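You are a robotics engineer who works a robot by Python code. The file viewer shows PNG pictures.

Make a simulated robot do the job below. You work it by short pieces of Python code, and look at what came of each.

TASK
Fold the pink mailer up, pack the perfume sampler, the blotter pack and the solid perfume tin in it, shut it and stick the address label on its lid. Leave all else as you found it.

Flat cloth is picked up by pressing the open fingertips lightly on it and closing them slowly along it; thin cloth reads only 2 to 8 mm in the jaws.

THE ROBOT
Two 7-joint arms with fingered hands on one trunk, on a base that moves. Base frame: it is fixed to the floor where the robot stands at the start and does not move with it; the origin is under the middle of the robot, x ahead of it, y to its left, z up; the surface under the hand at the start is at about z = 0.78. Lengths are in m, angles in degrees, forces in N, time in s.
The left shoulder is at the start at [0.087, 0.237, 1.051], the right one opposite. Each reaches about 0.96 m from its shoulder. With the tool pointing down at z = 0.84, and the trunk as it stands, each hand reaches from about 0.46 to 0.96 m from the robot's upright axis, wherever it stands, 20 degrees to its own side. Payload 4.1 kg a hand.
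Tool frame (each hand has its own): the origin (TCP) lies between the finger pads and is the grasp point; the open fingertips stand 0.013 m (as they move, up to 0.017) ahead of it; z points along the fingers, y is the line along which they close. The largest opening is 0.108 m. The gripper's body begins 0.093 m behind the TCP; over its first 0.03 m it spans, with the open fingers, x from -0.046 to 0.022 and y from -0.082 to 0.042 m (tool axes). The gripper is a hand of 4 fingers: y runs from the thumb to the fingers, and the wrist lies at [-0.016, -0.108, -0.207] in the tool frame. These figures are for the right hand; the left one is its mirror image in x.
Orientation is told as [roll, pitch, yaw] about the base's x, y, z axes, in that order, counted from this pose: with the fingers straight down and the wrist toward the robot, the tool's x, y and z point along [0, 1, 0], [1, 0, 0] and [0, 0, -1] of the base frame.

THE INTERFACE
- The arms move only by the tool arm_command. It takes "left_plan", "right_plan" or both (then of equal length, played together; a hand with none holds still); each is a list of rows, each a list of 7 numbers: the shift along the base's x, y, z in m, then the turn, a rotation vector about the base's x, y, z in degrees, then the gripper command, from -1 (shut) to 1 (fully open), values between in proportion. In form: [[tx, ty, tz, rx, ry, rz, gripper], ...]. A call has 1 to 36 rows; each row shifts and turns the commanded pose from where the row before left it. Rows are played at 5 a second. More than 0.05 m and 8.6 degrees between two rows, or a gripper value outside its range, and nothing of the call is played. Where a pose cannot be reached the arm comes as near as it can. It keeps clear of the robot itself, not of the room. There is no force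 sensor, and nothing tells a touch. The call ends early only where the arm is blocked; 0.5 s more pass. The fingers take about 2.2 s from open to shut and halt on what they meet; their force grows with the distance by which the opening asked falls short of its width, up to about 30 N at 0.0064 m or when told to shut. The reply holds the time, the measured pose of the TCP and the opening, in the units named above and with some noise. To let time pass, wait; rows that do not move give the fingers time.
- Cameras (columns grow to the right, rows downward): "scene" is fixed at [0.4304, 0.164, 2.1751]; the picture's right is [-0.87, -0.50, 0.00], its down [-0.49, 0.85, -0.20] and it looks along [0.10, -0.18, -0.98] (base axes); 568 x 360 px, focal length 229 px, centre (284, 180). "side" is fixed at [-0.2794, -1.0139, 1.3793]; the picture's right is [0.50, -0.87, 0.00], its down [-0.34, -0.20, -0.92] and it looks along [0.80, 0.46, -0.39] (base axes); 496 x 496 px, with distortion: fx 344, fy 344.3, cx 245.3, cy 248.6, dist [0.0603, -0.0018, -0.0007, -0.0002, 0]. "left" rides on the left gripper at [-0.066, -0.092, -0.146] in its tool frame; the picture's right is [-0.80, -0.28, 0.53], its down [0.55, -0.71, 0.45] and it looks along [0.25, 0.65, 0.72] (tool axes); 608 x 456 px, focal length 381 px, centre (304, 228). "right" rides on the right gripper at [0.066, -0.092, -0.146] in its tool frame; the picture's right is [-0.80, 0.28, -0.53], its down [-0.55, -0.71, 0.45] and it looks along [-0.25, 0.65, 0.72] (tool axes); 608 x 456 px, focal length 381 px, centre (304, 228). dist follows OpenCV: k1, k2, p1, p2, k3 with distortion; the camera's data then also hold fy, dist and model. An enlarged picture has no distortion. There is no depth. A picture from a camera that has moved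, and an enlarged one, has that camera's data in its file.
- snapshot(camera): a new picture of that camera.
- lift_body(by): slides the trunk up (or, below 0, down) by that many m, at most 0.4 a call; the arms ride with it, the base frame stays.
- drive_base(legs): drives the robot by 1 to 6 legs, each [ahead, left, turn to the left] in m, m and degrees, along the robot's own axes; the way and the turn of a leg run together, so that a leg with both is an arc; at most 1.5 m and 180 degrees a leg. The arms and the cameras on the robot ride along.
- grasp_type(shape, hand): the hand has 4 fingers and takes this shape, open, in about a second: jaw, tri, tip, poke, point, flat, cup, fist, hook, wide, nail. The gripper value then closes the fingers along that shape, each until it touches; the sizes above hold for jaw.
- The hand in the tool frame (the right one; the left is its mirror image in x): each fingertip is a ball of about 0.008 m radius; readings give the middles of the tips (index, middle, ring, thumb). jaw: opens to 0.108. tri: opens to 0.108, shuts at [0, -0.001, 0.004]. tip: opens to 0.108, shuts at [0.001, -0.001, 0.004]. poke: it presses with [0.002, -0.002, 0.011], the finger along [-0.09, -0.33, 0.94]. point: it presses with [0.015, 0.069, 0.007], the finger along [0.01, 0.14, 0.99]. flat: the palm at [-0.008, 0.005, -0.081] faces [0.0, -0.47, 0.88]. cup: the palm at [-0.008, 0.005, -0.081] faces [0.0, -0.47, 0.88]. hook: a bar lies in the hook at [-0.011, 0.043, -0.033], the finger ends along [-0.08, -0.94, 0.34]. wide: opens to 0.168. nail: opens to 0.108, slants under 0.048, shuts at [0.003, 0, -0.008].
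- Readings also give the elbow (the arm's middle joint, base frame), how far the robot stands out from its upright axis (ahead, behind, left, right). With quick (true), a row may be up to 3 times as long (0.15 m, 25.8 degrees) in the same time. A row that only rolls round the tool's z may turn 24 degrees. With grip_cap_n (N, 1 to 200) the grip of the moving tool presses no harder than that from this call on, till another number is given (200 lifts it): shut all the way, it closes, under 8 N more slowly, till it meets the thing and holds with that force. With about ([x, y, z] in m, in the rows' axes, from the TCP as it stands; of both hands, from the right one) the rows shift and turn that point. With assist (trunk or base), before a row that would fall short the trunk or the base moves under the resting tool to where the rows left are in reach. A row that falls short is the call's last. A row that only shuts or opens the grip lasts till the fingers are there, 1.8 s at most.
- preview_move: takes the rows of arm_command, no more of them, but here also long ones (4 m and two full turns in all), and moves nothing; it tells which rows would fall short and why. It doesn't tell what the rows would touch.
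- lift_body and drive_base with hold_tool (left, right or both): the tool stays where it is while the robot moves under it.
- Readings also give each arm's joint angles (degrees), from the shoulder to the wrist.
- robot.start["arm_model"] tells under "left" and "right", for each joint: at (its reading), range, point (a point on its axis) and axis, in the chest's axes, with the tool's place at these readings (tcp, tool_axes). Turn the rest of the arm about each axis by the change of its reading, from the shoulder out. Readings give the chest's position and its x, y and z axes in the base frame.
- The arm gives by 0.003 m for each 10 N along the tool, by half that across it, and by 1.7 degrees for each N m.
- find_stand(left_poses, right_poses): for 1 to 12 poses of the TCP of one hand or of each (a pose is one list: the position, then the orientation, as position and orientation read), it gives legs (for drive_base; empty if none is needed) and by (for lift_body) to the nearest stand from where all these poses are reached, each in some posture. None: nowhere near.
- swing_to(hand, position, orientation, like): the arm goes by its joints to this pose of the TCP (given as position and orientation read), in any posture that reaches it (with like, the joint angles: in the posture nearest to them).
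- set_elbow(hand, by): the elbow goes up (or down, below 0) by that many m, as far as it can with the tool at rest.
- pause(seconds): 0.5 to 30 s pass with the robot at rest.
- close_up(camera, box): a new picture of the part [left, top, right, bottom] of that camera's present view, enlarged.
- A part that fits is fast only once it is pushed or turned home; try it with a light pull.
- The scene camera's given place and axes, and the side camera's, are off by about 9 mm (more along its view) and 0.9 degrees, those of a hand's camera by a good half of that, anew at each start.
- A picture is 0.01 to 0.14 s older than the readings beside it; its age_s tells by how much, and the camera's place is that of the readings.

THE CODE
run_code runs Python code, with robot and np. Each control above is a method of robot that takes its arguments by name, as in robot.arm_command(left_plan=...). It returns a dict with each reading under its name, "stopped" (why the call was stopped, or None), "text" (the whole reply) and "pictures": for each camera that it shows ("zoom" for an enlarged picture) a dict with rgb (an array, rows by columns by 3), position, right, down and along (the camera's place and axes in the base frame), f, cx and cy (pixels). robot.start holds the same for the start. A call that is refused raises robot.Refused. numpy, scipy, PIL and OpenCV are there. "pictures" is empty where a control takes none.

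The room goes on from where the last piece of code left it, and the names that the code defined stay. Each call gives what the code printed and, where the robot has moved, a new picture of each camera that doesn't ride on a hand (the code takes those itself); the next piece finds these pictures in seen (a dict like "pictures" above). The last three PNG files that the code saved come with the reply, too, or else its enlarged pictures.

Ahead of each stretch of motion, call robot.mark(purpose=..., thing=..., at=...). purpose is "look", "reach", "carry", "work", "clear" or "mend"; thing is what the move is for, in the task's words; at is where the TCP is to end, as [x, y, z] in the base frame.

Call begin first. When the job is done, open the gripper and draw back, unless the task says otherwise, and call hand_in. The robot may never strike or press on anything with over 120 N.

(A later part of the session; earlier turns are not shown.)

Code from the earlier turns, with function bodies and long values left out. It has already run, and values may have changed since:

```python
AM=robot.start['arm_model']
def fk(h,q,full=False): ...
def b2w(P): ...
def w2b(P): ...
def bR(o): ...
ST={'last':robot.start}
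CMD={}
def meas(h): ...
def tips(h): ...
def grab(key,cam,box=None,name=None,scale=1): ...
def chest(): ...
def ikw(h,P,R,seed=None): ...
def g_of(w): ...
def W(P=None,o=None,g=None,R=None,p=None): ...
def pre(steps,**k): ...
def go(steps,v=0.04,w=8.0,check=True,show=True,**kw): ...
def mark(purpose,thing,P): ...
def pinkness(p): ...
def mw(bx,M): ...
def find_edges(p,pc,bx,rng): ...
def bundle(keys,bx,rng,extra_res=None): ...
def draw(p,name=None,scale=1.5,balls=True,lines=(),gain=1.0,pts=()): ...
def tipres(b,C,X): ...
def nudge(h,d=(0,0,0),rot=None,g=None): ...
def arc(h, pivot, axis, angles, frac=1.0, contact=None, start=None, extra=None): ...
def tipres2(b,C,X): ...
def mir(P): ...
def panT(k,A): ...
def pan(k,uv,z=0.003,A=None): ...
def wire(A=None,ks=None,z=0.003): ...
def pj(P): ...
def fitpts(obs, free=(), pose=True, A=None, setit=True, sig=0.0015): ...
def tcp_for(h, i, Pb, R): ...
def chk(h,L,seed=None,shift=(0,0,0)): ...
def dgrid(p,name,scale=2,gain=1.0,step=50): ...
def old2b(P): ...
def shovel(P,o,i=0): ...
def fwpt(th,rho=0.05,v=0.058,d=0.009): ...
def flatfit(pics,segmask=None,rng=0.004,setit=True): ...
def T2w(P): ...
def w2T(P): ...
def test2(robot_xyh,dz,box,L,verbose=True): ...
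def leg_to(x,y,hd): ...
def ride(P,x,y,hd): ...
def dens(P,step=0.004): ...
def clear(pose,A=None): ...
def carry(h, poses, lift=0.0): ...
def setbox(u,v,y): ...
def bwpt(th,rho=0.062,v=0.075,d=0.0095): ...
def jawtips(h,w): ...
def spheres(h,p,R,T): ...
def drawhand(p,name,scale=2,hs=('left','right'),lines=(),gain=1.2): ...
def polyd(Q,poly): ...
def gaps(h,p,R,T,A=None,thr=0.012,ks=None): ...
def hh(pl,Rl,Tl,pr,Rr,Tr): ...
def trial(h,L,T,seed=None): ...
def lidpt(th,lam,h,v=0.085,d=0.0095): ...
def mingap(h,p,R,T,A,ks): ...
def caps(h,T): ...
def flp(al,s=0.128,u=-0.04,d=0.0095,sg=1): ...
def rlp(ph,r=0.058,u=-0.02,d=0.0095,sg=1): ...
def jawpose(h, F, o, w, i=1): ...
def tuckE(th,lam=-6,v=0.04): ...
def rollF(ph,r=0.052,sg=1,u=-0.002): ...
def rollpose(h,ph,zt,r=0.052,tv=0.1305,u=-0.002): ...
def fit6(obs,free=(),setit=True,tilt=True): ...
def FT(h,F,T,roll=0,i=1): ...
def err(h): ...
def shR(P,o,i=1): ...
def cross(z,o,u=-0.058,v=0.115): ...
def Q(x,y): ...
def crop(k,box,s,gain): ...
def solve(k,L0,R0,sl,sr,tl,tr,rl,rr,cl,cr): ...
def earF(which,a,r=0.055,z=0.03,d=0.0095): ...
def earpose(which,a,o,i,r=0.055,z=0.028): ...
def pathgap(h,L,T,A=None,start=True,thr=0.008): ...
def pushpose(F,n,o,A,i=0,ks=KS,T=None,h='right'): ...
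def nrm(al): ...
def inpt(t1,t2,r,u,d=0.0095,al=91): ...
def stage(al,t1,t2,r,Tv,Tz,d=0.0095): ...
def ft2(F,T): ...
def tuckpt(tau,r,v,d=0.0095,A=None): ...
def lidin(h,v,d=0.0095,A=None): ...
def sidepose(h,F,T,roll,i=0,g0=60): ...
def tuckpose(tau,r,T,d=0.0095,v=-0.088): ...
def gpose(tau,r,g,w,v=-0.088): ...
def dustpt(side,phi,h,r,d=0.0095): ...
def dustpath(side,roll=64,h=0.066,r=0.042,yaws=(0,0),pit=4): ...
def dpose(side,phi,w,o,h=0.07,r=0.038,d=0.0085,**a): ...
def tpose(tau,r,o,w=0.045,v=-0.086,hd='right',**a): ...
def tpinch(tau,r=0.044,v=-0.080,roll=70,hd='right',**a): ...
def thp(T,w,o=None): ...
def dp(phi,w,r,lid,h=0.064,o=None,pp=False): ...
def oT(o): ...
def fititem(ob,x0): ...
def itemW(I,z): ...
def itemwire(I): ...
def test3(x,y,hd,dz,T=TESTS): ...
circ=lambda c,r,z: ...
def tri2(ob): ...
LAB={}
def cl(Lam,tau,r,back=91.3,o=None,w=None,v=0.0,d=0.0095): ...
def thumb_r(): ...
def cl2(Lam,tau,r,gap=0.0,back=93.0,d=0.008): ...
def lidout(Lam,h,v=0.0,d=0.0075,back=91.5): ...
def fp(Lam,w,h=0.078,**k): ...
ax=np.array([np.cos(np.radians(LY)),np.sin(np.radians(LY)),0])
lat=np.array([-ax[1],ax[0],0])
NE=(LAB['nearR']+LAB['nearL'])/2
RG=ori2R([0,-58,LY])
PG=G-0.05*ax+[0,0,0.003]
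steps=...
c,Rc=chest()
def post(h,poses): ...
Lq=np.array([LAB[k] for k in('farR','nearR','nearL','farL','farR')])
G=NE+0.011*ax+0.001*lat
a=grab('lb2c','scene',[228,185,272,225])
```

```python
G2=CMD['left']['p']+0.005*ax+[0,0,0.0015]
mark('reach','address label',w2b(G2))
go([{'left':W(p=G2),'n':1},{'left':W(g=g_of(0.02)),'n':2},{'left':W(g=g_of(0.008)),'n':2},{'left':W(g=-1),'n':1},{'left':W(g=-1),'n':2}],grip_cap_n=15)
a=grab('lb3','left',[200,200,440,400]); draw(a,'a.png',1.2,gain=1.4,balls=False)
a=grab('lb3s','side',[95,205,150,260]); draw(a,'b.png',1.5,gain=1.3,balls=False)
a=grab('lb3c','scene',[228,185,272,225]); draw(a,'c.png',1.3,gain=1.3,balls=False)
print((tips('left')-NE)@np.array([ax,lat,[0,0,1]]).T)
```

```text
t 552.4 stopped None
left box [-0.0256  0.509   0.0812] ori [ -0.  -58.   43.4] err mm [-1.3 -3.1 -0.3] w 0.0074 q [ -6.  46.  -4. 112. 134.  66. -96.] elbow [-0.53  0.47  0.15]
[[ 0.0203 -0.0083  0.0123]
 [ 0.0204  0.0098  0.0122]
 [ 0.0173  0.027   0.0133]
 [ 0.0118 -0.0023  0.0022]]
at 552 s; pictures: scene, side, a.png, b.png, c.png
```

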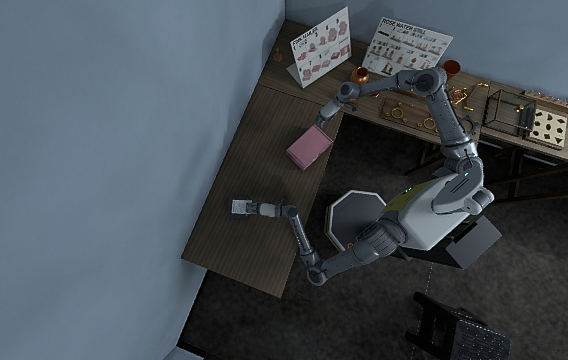

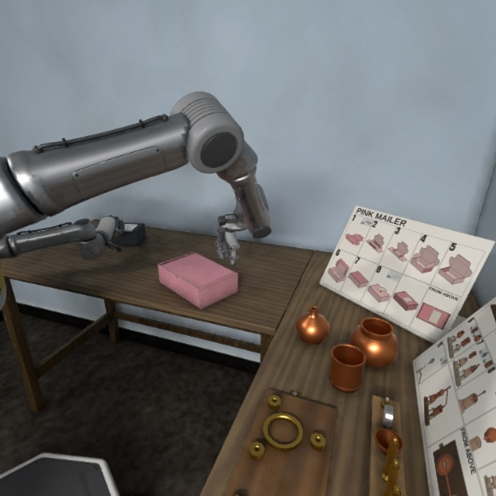

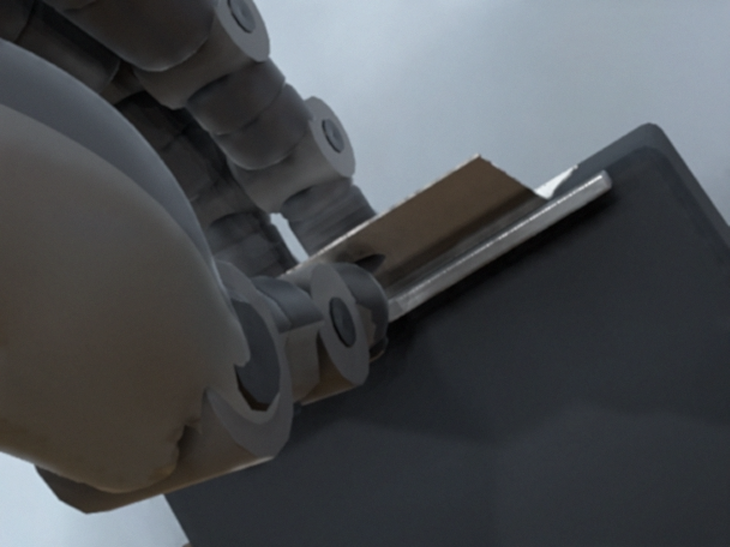

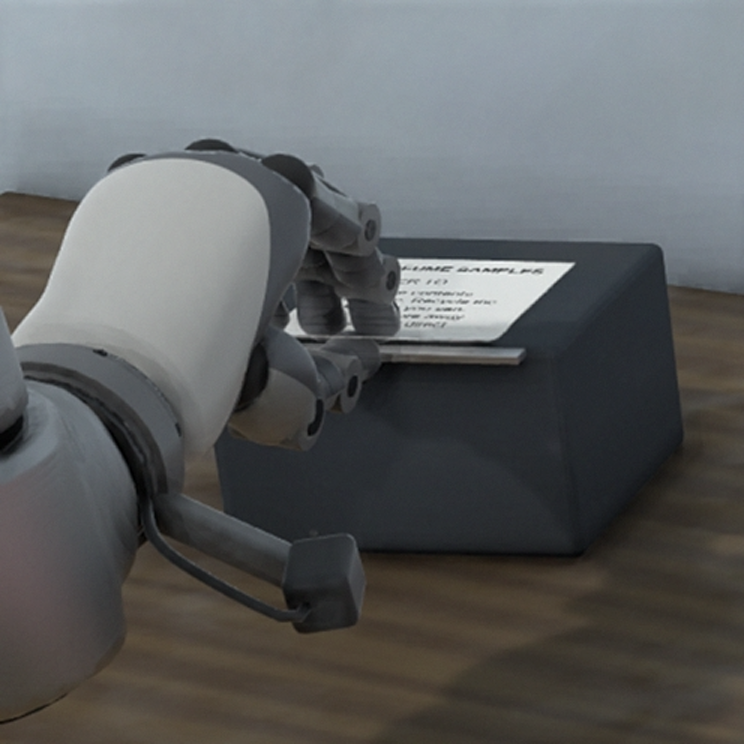

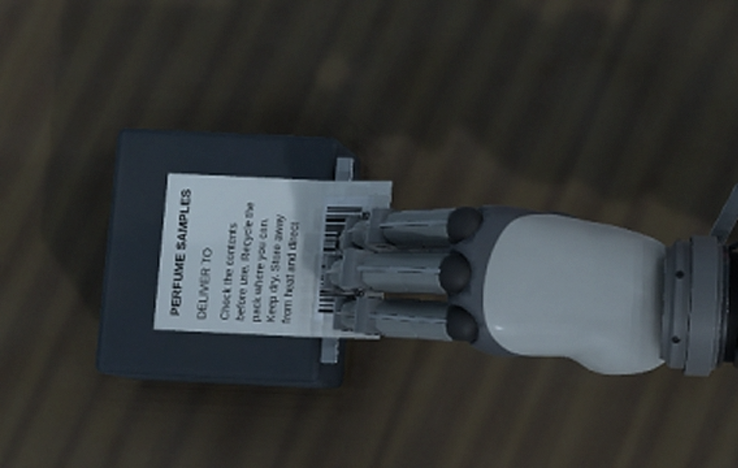

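```python
P1=CMD['left']['p']+0.006*ax+[0,0,0.025]
mark('work','address label',w2b(P1))
go([{'left':W(p=P1),'n':4}],grip_cap_n=20)
a=grab('lb4','left'); draw(a,'a.png',1.5,gain=1.4,balls=False)
a=grab('lb4s','side',[95,200,155,260]); draw(a,'b.png',1.5,gain=1.3,balls=False)
a=grab('lb4c','scene',[228,185,272,225]); draw(a,'c.png',1.3,gain=1.3,balls=False,lines=[Lq])
print((tips('left')-NE)@np.array([ax,lat,[0,0,1]]).T)
```

```text
t 553.7 stopped None
left box [-0.0206  0.511   0.1077] ori [  0.  -57.9  43.3] err mm [-0.6 -5.2  1.2] w 0.0049 q [ -5.  48.  -2. 114. 137.  67. -98.] elbow [-0.53  0.48  0.16]
[[ 0.024  -0.0094  0.0379]
 [ 0.0255  0.0078  0.0387]
 [ 0.0198  0.0248  0.0367]
 [ 0.0183 -0.0039  0.0287]]
at 554 s; pictures: scene, side, a.png, b.png, c.png
```

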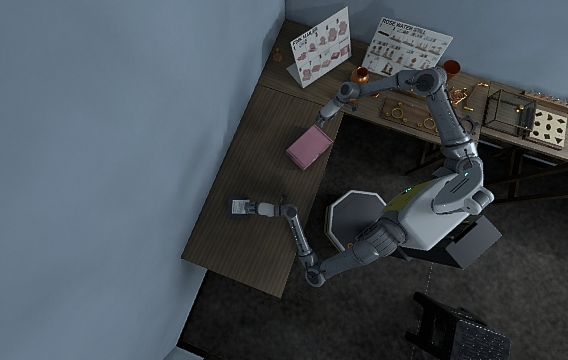

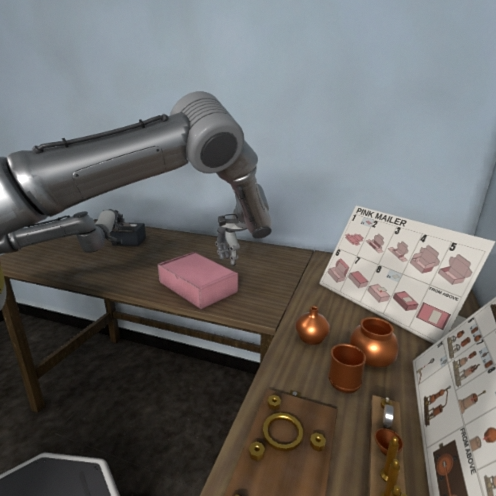

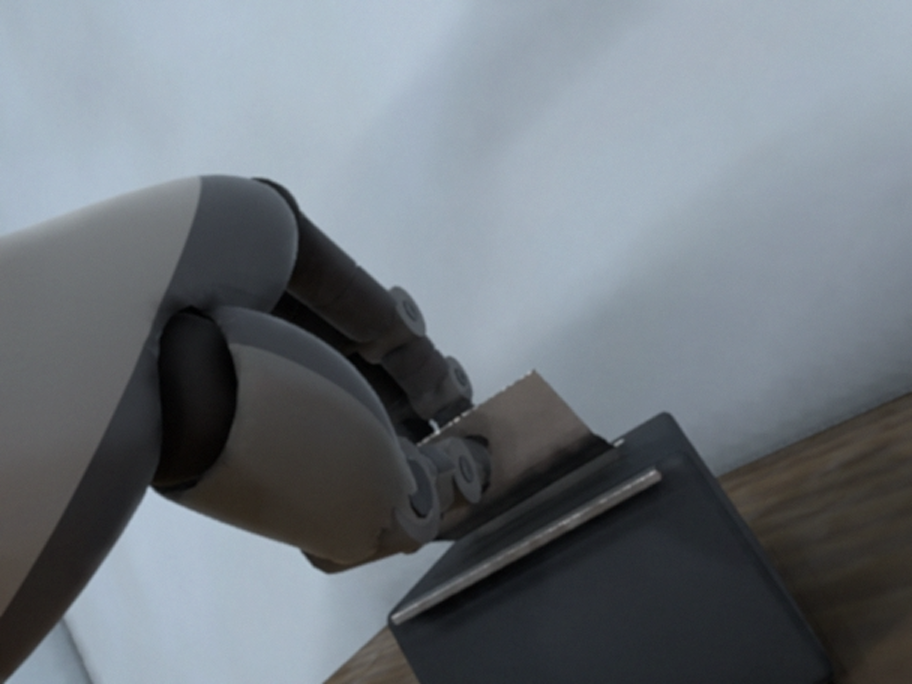

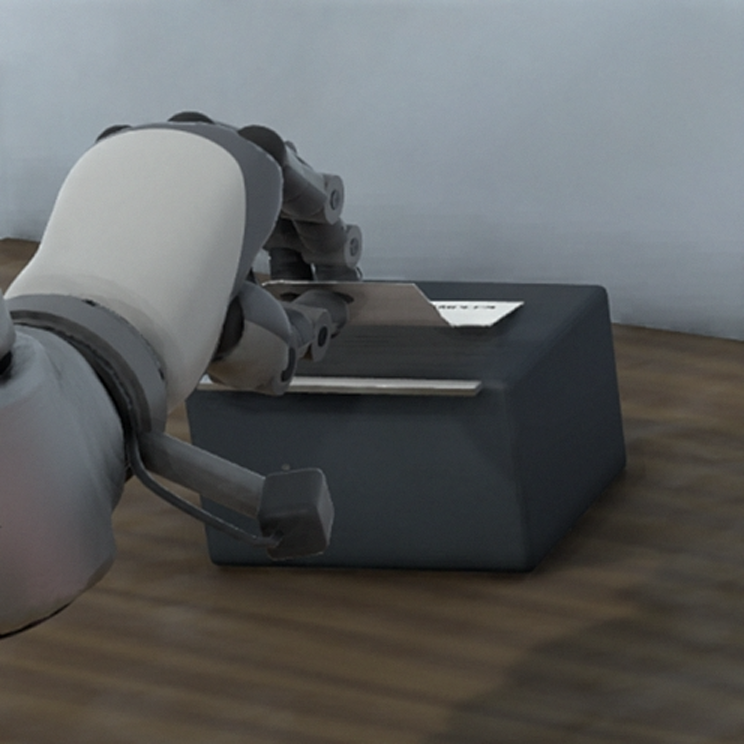

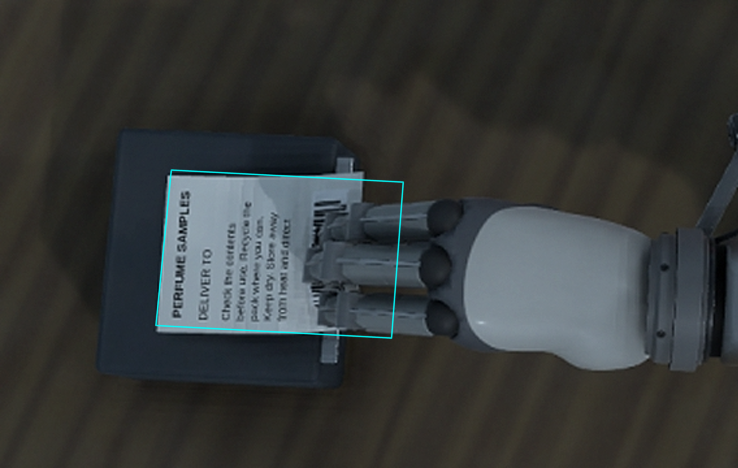

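```python
P2=CMD['left']['p']+0.012*ax+[0,0,0.035]
P3=P2+0.004*ax+[0,0,0.05]
mark('work','address label',w2b(P3))
go([{'left':W(p=P2),'n':3},{'left':W(p=P3),'n':3}])
a=grab('lb5','left'); draw(a,'a.png',1.5,gain=1.4,balls=False)
a=grab('lb5s','side',[90,180,160,250]); draw(a,'b.png',1.5,gain=1.3,balls=False)
a=grab('lb5c','scene',[224,185,272,229]); draw(a,'c.png',1.3,gain=1.3,balls=False,lines=[Lq])
print((tips('left')-NE)@np.array([ax,lat,[0,0,1]]).T)
```

```text
t 555.4 stopped None
left box [-0.0091  0.5231  0.192 ] ori [  0.  -57.8  43.5] err mm [-0.7 -4.1  0.5] w 0.0026 q [  -3.   55.    4.  119.  150.   71. -106.] elbow [-0.51  0.51  0.2 ]
[[ 0.0424 -0.0094  0.1212]
 [ 0.0427  0.0088  0.1222]
 [ 0.0363  0.0257  0.121 ]
 [ 0.0349 -0.003   0.113 ]]
at 555 s; pictures: scene, side, a.png, b.png, c.png
```

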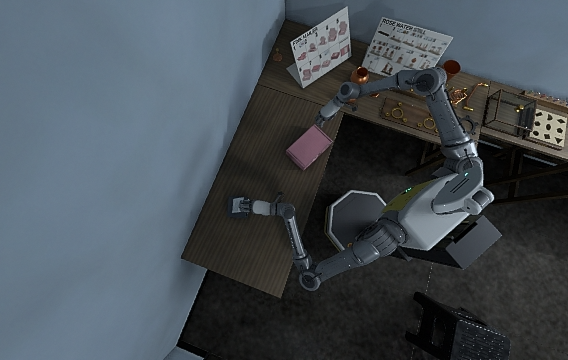

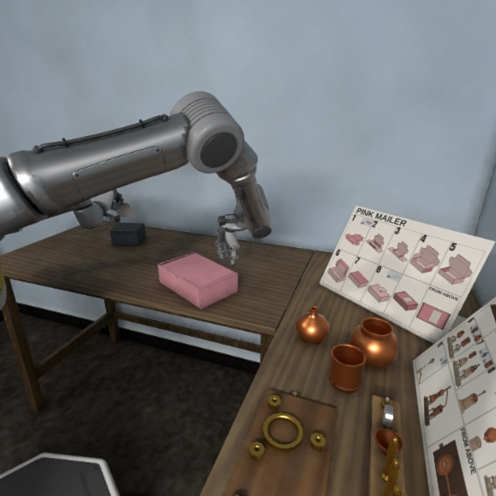

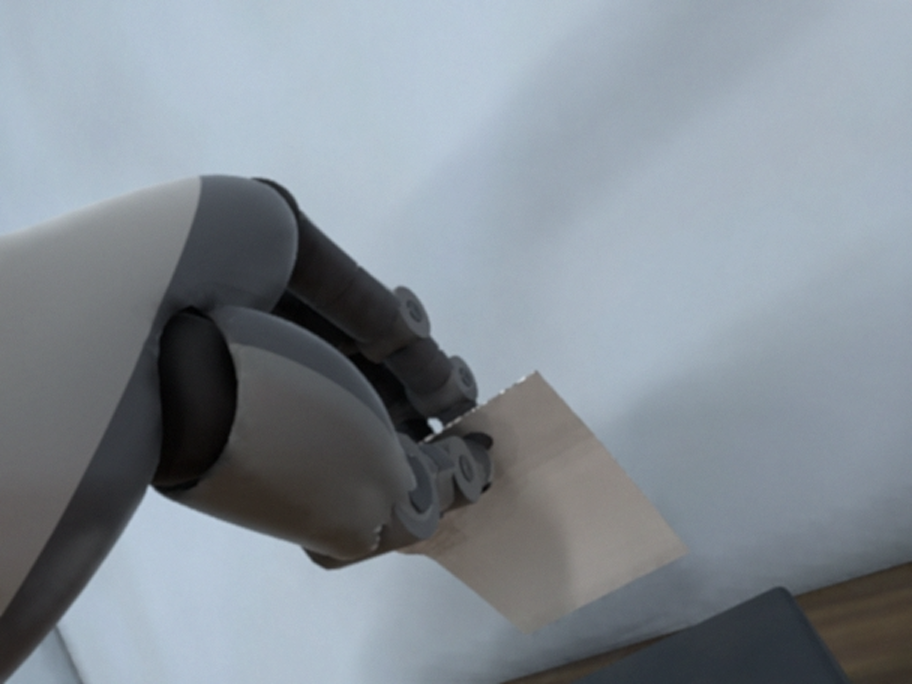

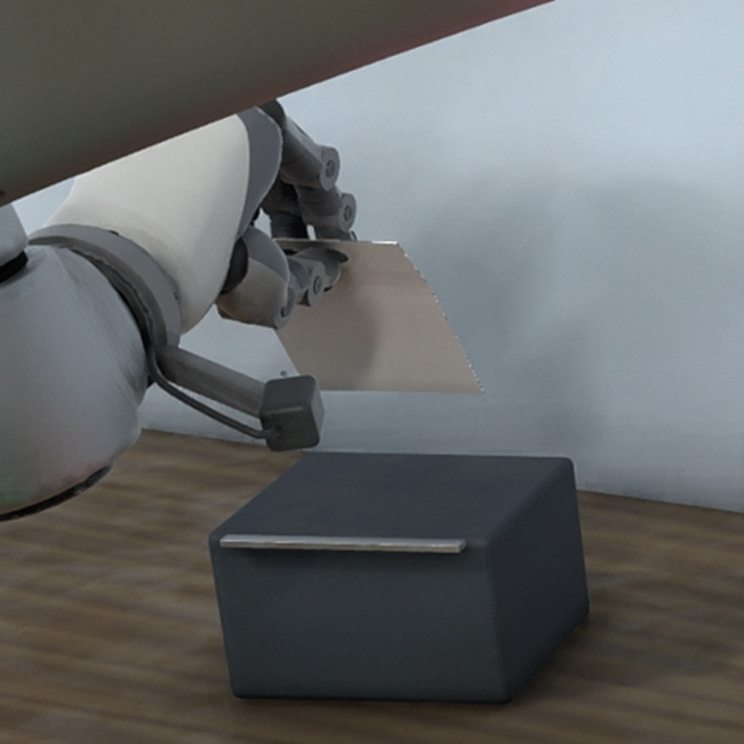

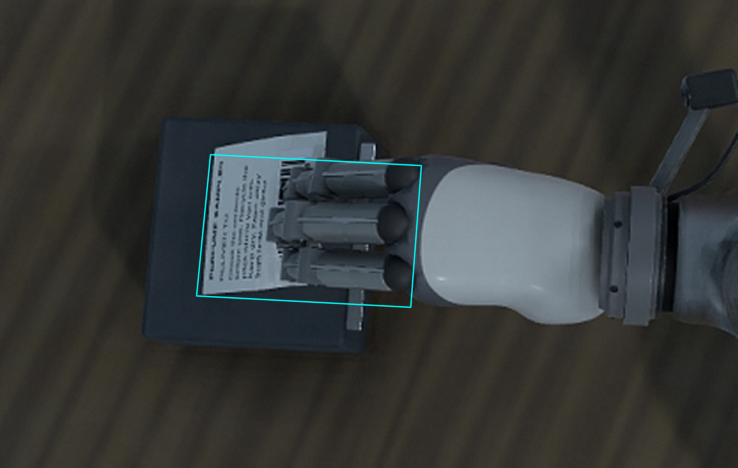

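```python
p,R=meas('left'); LT={}
for k,ob in {'nearR':[('lb5',(537,371),1.5),('lb5s',(399,243),1.5),('lb5c',(327,132),1.3)],'farR':[('lb5',(689,552),1.5),('lb5s',(485,393),1.5),('lb5c',(216,149),1.3)],'farL':[('lb5',(530,635),1.5),('lb5c',(203,294),1.3)]}.items():
    X,e=tri2(ob); LT[k]=(X-p)@R; print(k,(X-p)@np.array([ax,lat,[0,0,1]]).T,'e',round(e*1000,1))
print(np.linalg.norm(LT['farR']-LT['nearR']),np.linalg.norm(LT['farR']-LT['farL']))
def boxwire():
    L=[]
    for z in(0,0.075): L.append(b2w([[0.078,0.1215,z],[0.078,-0.1215,z],[-0.078,-0.1215,z],[-0.078,0.1215,z],[0.078,0.1215,z]]))
    return L
TG=b2w([[0.057,0.018,0.073],[0.057,-0.058,0.073],[-0.057,-0.058,0.07],[-0.057,0.018,0.07],[0.057,0.018,0.073]])
a=grab('bx9r','right'); draw(a,'a.png',1.5,lines=boxwire()+[TG],balls=False)
a=grab('bx9s','side',[145,225,255,325]); draw(a,'b.png',1.5,lines=boxwire()+[TG],balls=False)
a=grab('bx9c','scene',[276,115,342,181]); draw(a,'c.png',1.5,lines=boxwire()+[TG],balls=False,gain=1.3)
```

```text
nearR [-0.0055 -0.0378  0.0102] e 1.9
farR [ 0.0679 -0.0366 -0.076 ] e 1.9
farL [ 0.0688  0.0385 -0.0783] e 1.6
0.11321014349494996 0.07517355292593961
at 555 s; pictures: a.png, b.png, c.png
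```

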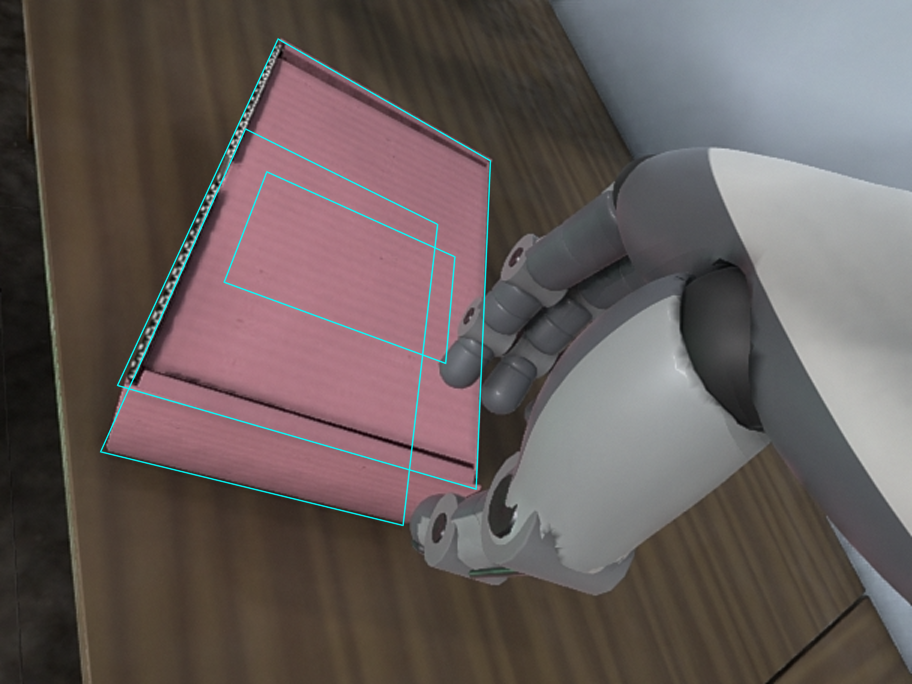

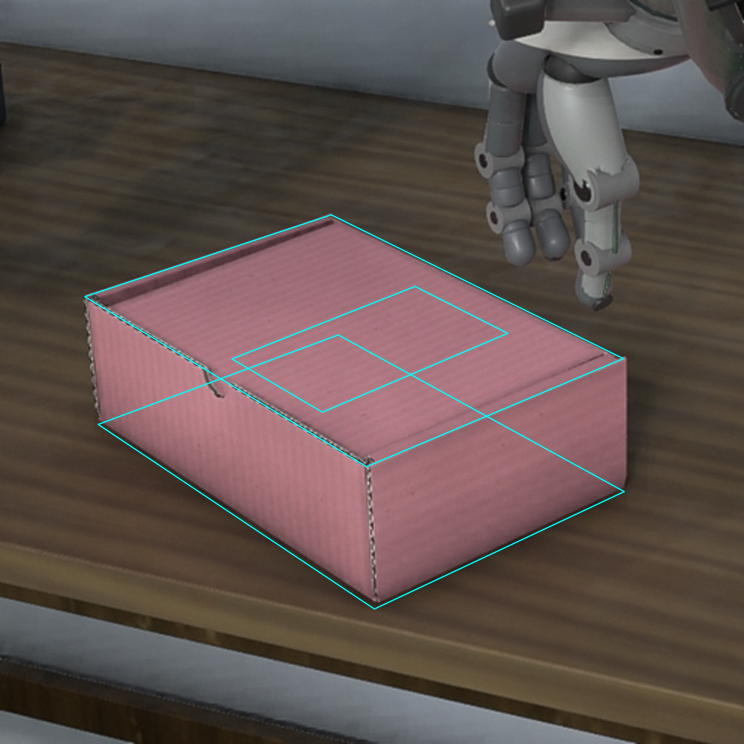

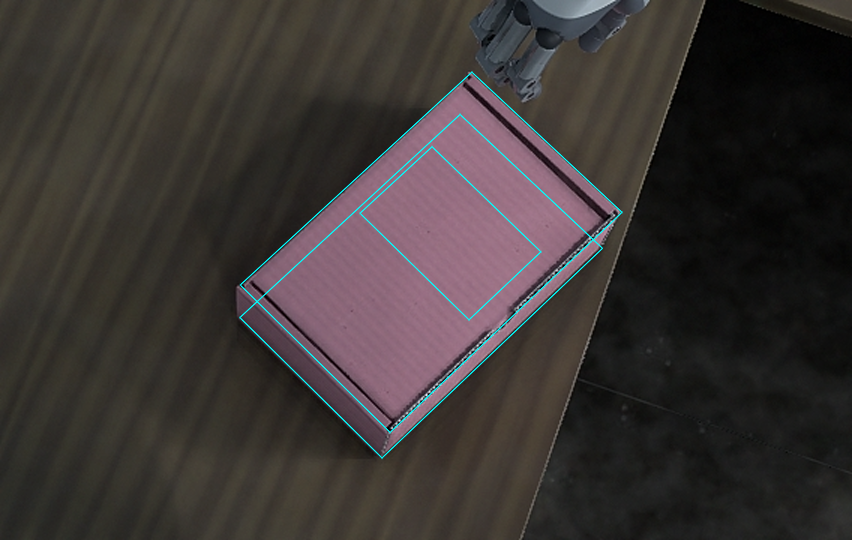

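```python
HV=[-0.008,-0.019,0.165]
steps=[{'left':W([-0.012,0.40,0.20],[0,-58,33])},{'left':W([-0.012,0.10,0.192],[0,-58,7])},{'left':W([-0.009,0.0,0.175],[0,-58,1])},{'left':W(HV,[0,-58,0]),'n':2}]
post('left',[(s['left']['p'],s['left']['R']) for s in steps])
if pre(steps):
    mark('carry','address label',HV)
    go(steps)
    p,R=meas('left'); print({k:np.round(w2b(p+R@v),4) for k,v in LT.items()})
    a=grab('lb6r','right'); draw(a,'a.png',1.5,lines=[TG],balls=False)
    a=grab('lb6s','side',[145,215,255,325]); draw(a,'b.png',1.5,lines=[TG],balls=False)
    a=grab('lb6l','left'); draw(a,'c.png',1.5,lines=[TG],balls=False,gain=1.3)
```

```text
left [   1.   51.   -3.  129.  148.   73. -112.] e 0.000 0.0 margin 15 elbow [0.216 0.261 0.947] wrist [ 0.422 -0.006  0.996]
left [  18.   37.  -32.  134.  141.   75. -119.] e 0.000 0.0 margin 10 elbow [0.288 0.138 0.902] wrist [ 0.339 -0.189  0.988]
left [  23.   27.  -40.  127.  136.   73. -120.] e 0.000 0.0 margin 17 elbow [0.295 0.067 0.883] wrist [ 0.322 -0.262  0.971]
left [  24.   25.  -41.  125.  135.   72. -119.] e 0.000 0.0 margin 19 elbow [0.291 0.054 0.878] wrist [ 0.319 -0.277  0.961]
17 rows; every row is in reach
t 560.0 stopped None
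left box [-0.0073 -0.0209  0.1661] ori [  0.5 -57.9  -0.6] err mm [ 0.7 -1.9  1.1] w 0.0037 q [  22.   23.  -39.  126.  135.   69. -122.] elbow [-0.37  0.3   0.09]
{'nearR': array([-0.0131, -0.0586,  0.1761]), 'farR': array([ 0.0605, -0.0575,  0.09  ]), 'farL': array([0.0618, 0.0176, 0.0881])}
at 560 s; pictures: scene, side, a.png, b.png, c.png
```

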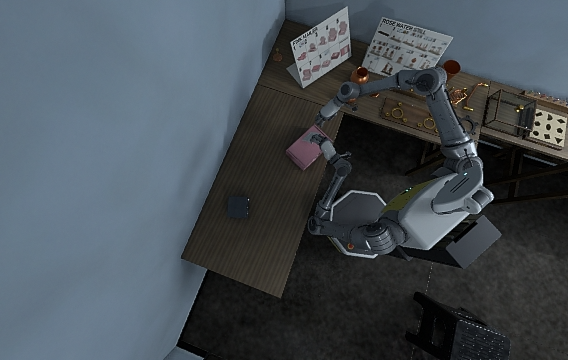

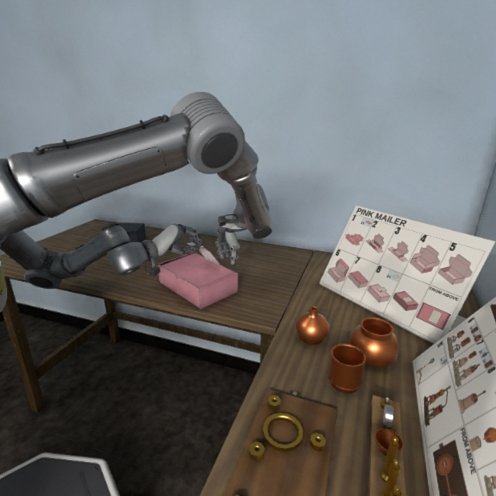

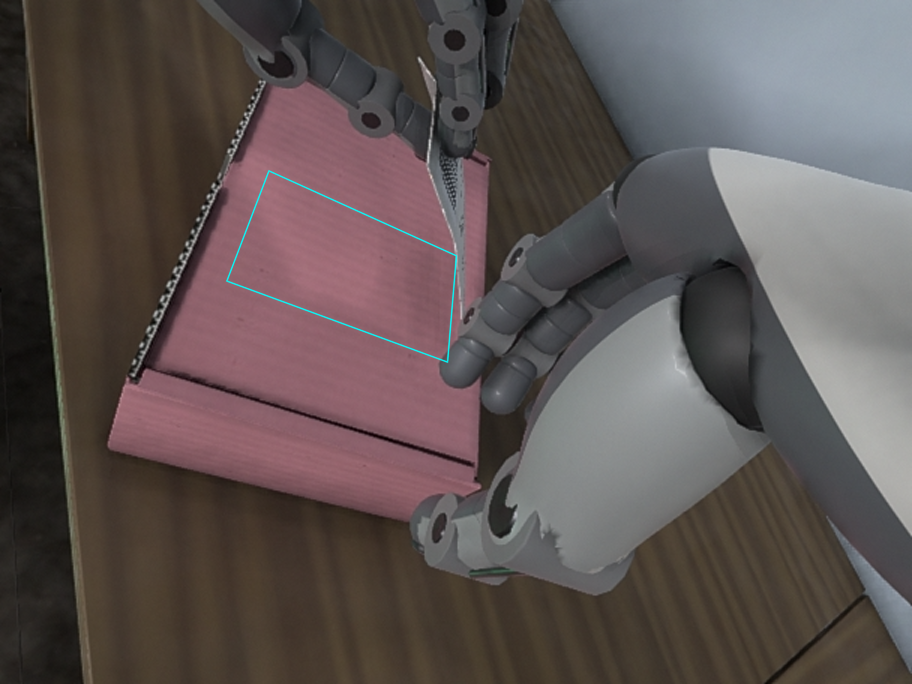

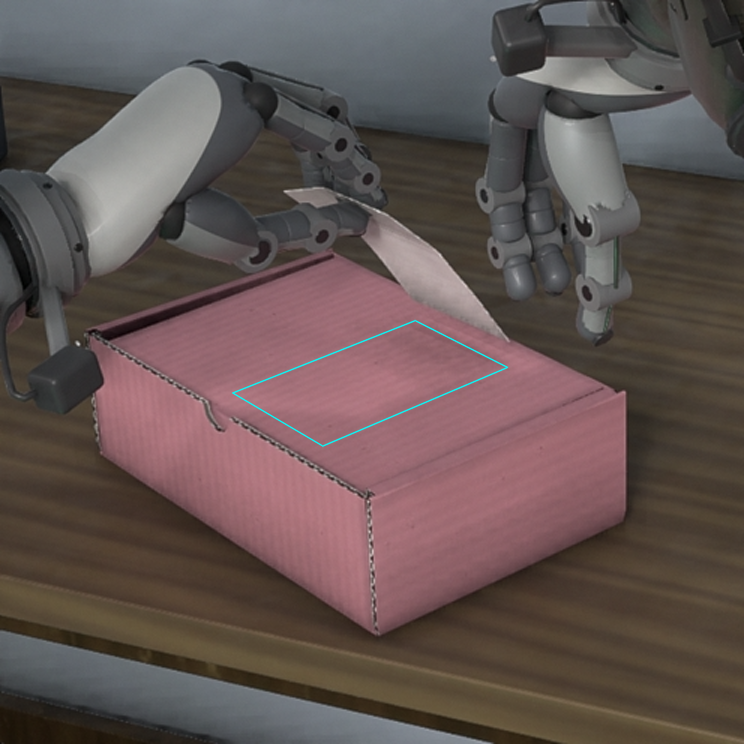

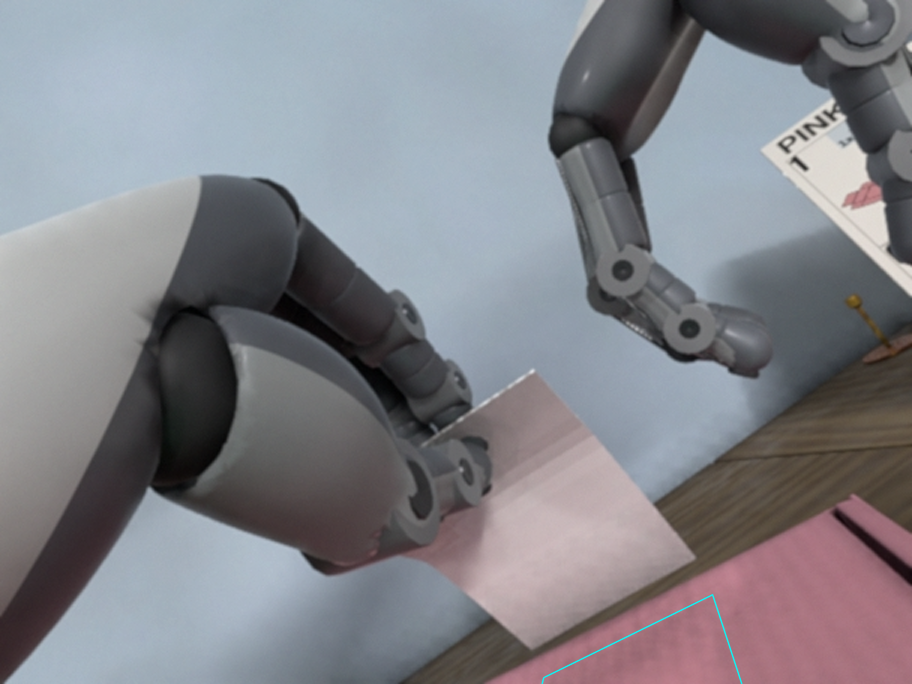

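```python
X,e=tri2([('lb6s',(510,342),1.5),('lb6l',(696,558),1.5),('lb6r',(462,320),1.5)]); print('farR',w2b(X),e)
FR=w2b(X)
X,e=tri2([('lb6l',(533,370),1.5),('lb6r',(428,168),1.5)]); print('nearR',w2b(X),e)
p,R=meas('left'); print('tcp',w2b(p), 'chord',np.linalg.norm((FR-w2b(p))[[0,2]]))
T=np.array(ST['last']['left_fingertips'])
for pit in(-58,-64):
    S,nm=spheres('left',b2w([-0.036,-0.02,0.107]),bR([0,pit,0]),T)
    for s,n in zip(S,nm):
        b=w2b(s[:3])
        if b[2]-s[3]<0.09 and b[0]>-0.16: print(pit,n,np.round(b,3),round(s[3],3),'bottom',round(b[2]-s[3],3))
    post('left',[(b2w([-0.01,-0.02,0.15]),bR([0,pit,0])),(b2w([-0.036,-0.02,0.107]),bR([0,pit,0])),(b2w([-0.10,-0.0,0.115]),bR([0,pit,0]))])
print(w2T(ST['last']['left_elbow']))
```

```text
farR [ 0.0527 -0.057   0.0917] 0.010772272834158747
nearR [-0.0132 -0.0593  0.176 ] 0.0003464343668771567
tcp [-0.0073 -0.0209  0.1661] chord 0.09563238578788547
-58 th [-0.081 -0.021  0.101] 0.012 bottom 0.088
left [  22.   24.  -41.  124.  133.   70. -118.] e 0.000 0.0 margin 20 elbow [0.278 0.055 0.87 ] wrist [ 0.316 -0.277  0.947]
left [  16.   23.  -44.  123.  125.   67. -115.] e 0.000 0.0 margin 21 elbow [0.238 0.065 0.85 ] wrist [ 0.291 -0.27   0.904]
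left [   8.   25.  -46.  133.  122.   69. -118.] e 0.000 0.0 margin 11 elbow [0.197 0.101 0.842] wrist [ 0.236 -0.233  0.912]
-64 th [-0.092 -0.021  0.102] 0.012 bottom 0.089
-64 th [-0.086 -0.021  0.099] 0.012 bottom 0.086
-64 th [-0.081 -0.021  0.096] 0.012 bottom 0.083
-64 th [-0.081 -0.021  0.096] 0.008 bottom 0.088
-64 th [-0.074 -0.021  0.097] 0.008 bottom 0.089
-64 th [-0.068 -0.021  0.098] 0.008 bottom 0.09
left [  19.   23.  -42.  122.  123.   64. -114.] e 0.000 0.0 margin 22 elbow [0.257 0.055 0.857] wrist [ 0.316 -0.277  0.923]
left [  12.   20.  -43.  121.  115.   61. -110.] e 0.000 0.0 margin 23 elbow [0.21  0.062 0.837] wrist [ 0.291 -0.269  0.88 ]
left [   4.   23.  -46.  131.  111.   62. -113.] e 0.000 0.0 margin 13 elbow [0.167 0.1   0.832] wrist [ 0.235 -0.233  0.888]
[-0.2598  0.5314  0.0877]
at 560 s; pictures: none, as the robot has not moved
```

```python
a=grab('lb7r','right',[240,90,380,250]); 
b=grab('lb7s','side',[180,235,240,290]); c_=grab('lb7l','left',[320,230,500,450])
X,e=tri2([('lb6s',(510,342),1.5),('lb6l',(696,558),1.5)]); print('farR',w2b(X),e)
draw(a,'a.png',1.5,balls=False,pts=[X]); draw(b,'b.png',1.5,balls=False,pts=[X]); draw(c_,'c.png',1.5,balls=False,pts=[X],gain=1.2)
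```

```text
farR [ 0.0571 -0.0603  0.0875] 0.0004842148170183795
at 560 s; pictures: a.png, b.png, c.png
```

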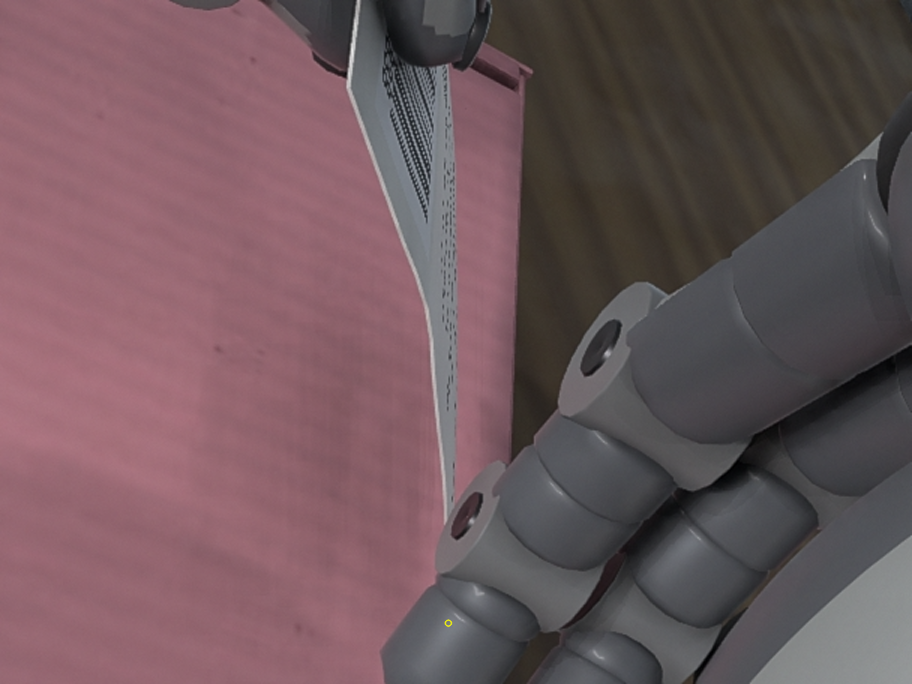

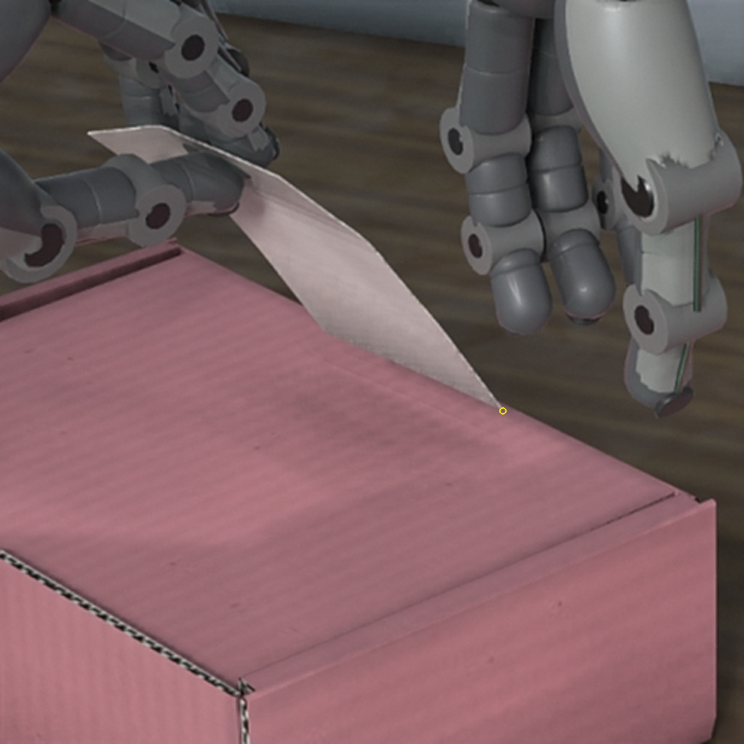

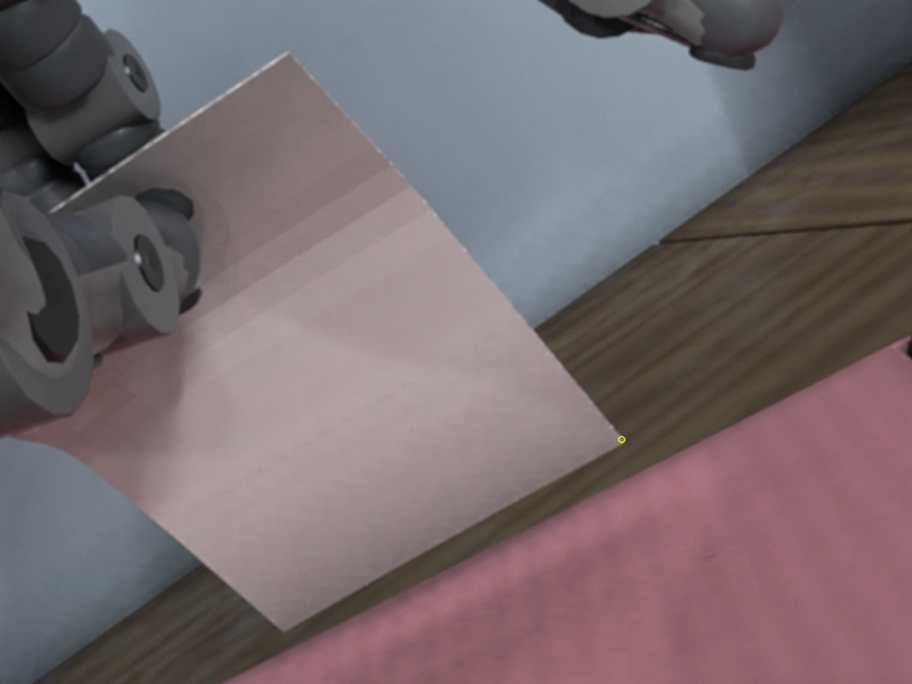

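```python
arc=[(-0.0065,0.157,-58),(-0.0075,0.150,-58.5),(-0.016,0.142,-59),(-0.0245,0.132,-60),(-0.031,0.122,-61),(-0.0355,0.112,-61.5),(-0.0375,0.105,-62)]
steps=[{'left':W([u,-0.018,z],[0,pt,0.2]),'n':1 if i!=1 else 2} for i,(u,z,pt) in enumerate(arc)]
mark('carry','address label',[-0.0375,-0.018,0.105])
go(steps)
a=grab('lb8r','right',[100,40,400,300]); draw(a,'a.png',1.5,lines=[TG],balls=False)
a=grab('lb8s','side',[160,235,250,315]); draw(a,'b.png',1.5,lines=[TG],balls=False)
a=grab('lb8c','scene',[276,115,342,181]); draw(a,'c.png',1.5,lines=[TG],balls=False,gain=1.3)
print(w2T(ST['last']['left_elbow']))
```

```text
t 562.1 stopped None
left box [-0.0379 -0.0199  0.1047] ori [  0.2 -62.2   0.1] err mm [-0.4 -1.9 -0.3] w 0.0039 q [  14.   22.  -45.  122.  118.   65. -111.] elbow [-0.43  0.3   0.07]
[-0.305   0.5578  0.0661]
at 562 s; pictures: scene, side, a.png, b.png, c.png
```

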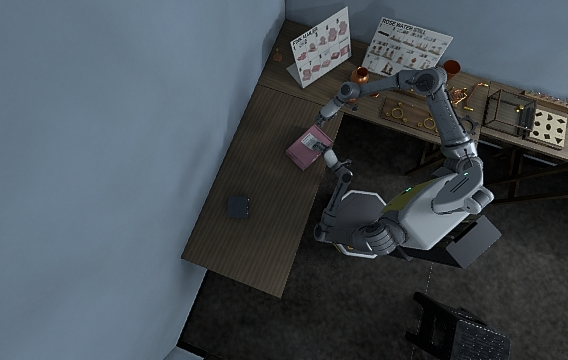

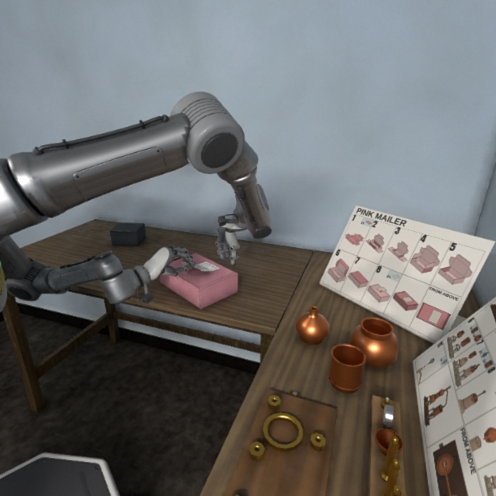

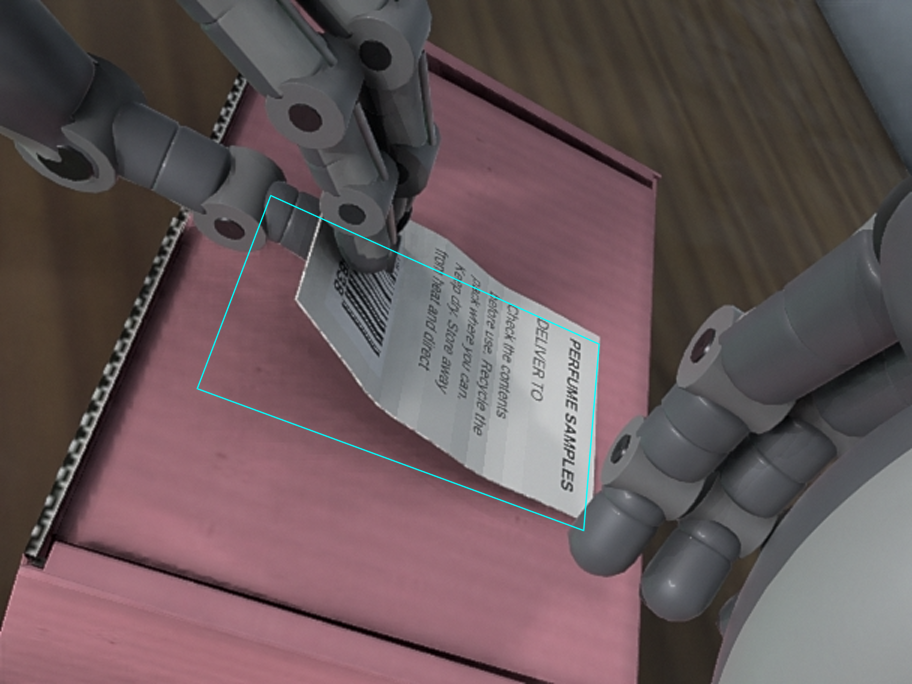

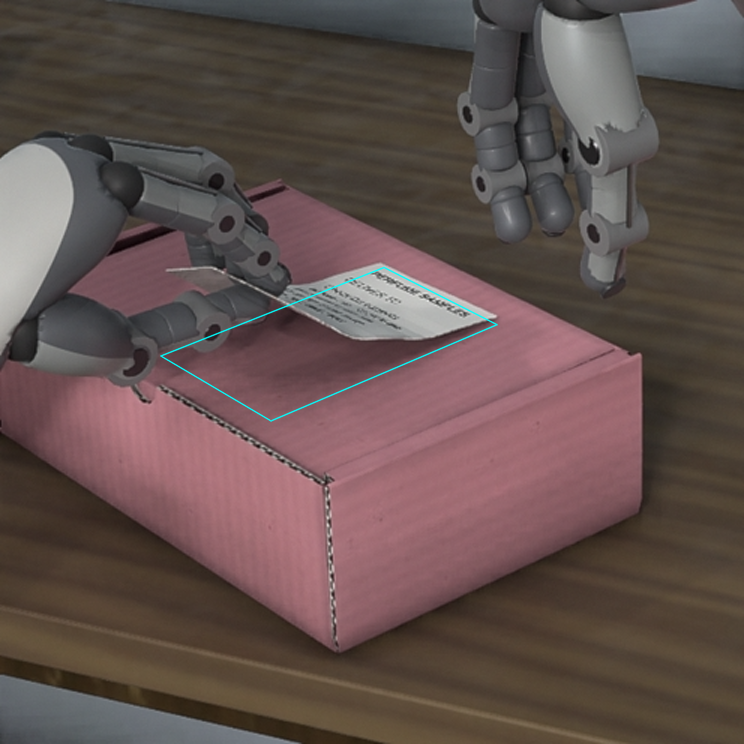

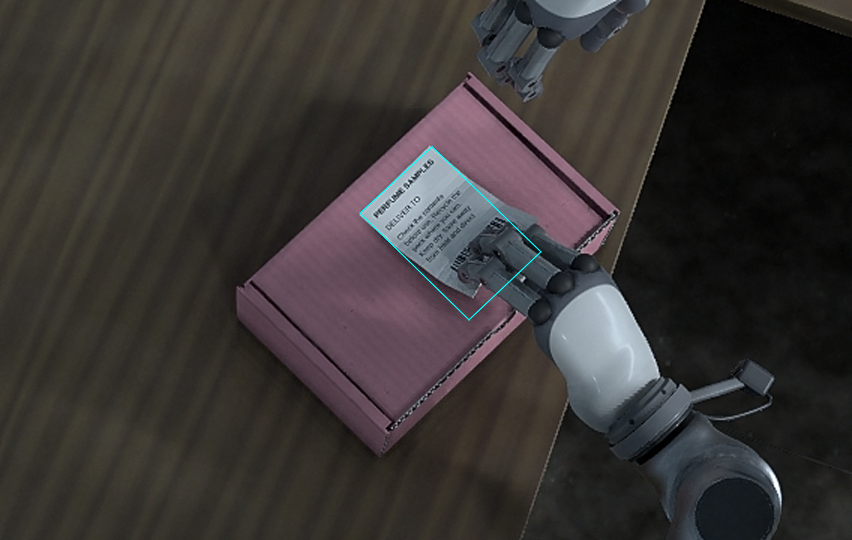

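```python
pl,Rl=meas('left'); Tl=np.array(ST['last']['left_fingertips']); Tr=np.array(ST['last']['right_fingertips'])
oP=[0,0,85]
steps=[{'right':W([0.032,-0.06,0.125],[0,0,82])},{'right':W([0.033,-0.021,0.100],oP),'n':2},{'right':W([0.033,-0.020,0.090],oP),'n':1},{'right':W([0.033,-0.020,0.0845],oP),'n':2}]
for s in steps: print(hh(pl,Rl,Tl,s['right']['p'],s['right']['R'],Tr), np.round(w2b(s['right']['p']+Tr@s['right']['R'].T),3).tolist())
if pre(steps):
    mark('work','address label',[0.033,-0.020,0.0845])
    go(steps,grip_cap_n=200)
    print(np.round(w2b(tips('right')),4))
    a=grab('lb9r','right',[160,120,460,380]); draw(a,'a.png',1.5,lines=[TG],balls=False)
    a=grab('lb9s','side',[160,235,250,315]); draw(a,'b.png',1.5,lines=[TG],balls=False)
    a=grab('lb9l','left',[250,200,550,440]); draw(a,'c.png',1.5,lines=[TG],balls=False,gain=1.3)
```

```text
f0-f0 46 [[0.029, -0.032, 0.121], [0.046, -0.034, 0.121], [0.064, -0.036, 0.125], [0.03, -0.088, 0.122]]
f1-f0 47 [[0.028, 0.006, 0.096], [0.046, 0.006, 0.096], [0.063, 0.005, 0.1], [0.032, -0.049, 0.097]]
f1-f0 48 [[0.028, 0.007, 0.086], [0.046, 0.007, 0.086], [0.063, 0.006, 0.09], [0.032, -0.048, 0.087]]
f2-f0 48 [[0.028, 0.007, 0.08], [0.046, 0.007, 0.081], [0.063, 0.006, 0.084], [0.032, -0.048, 0.082]]
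8 rows; every row is in reach
t 564.4 stopped None
right box [ 0.0317 -0.0189  0.0864] ori [ 0.  -0.5 84.9] err mm [-1.3  1.1  1.9] w 0.0413 q [  98.   20. -131.   62.   11.   36.   84.] elbow [-0.21 -0.3   0.46]
[[ 0.0269  0.0085  0.0823]
 [ 0.0442  0.0081  0.0829]
 [ 0.0622  0.0068  0.0865]
 [ 0.0307 -0.0469  0.0833]]
at 564 s; pictures: scene, side, a.png, b.png, c.png
```

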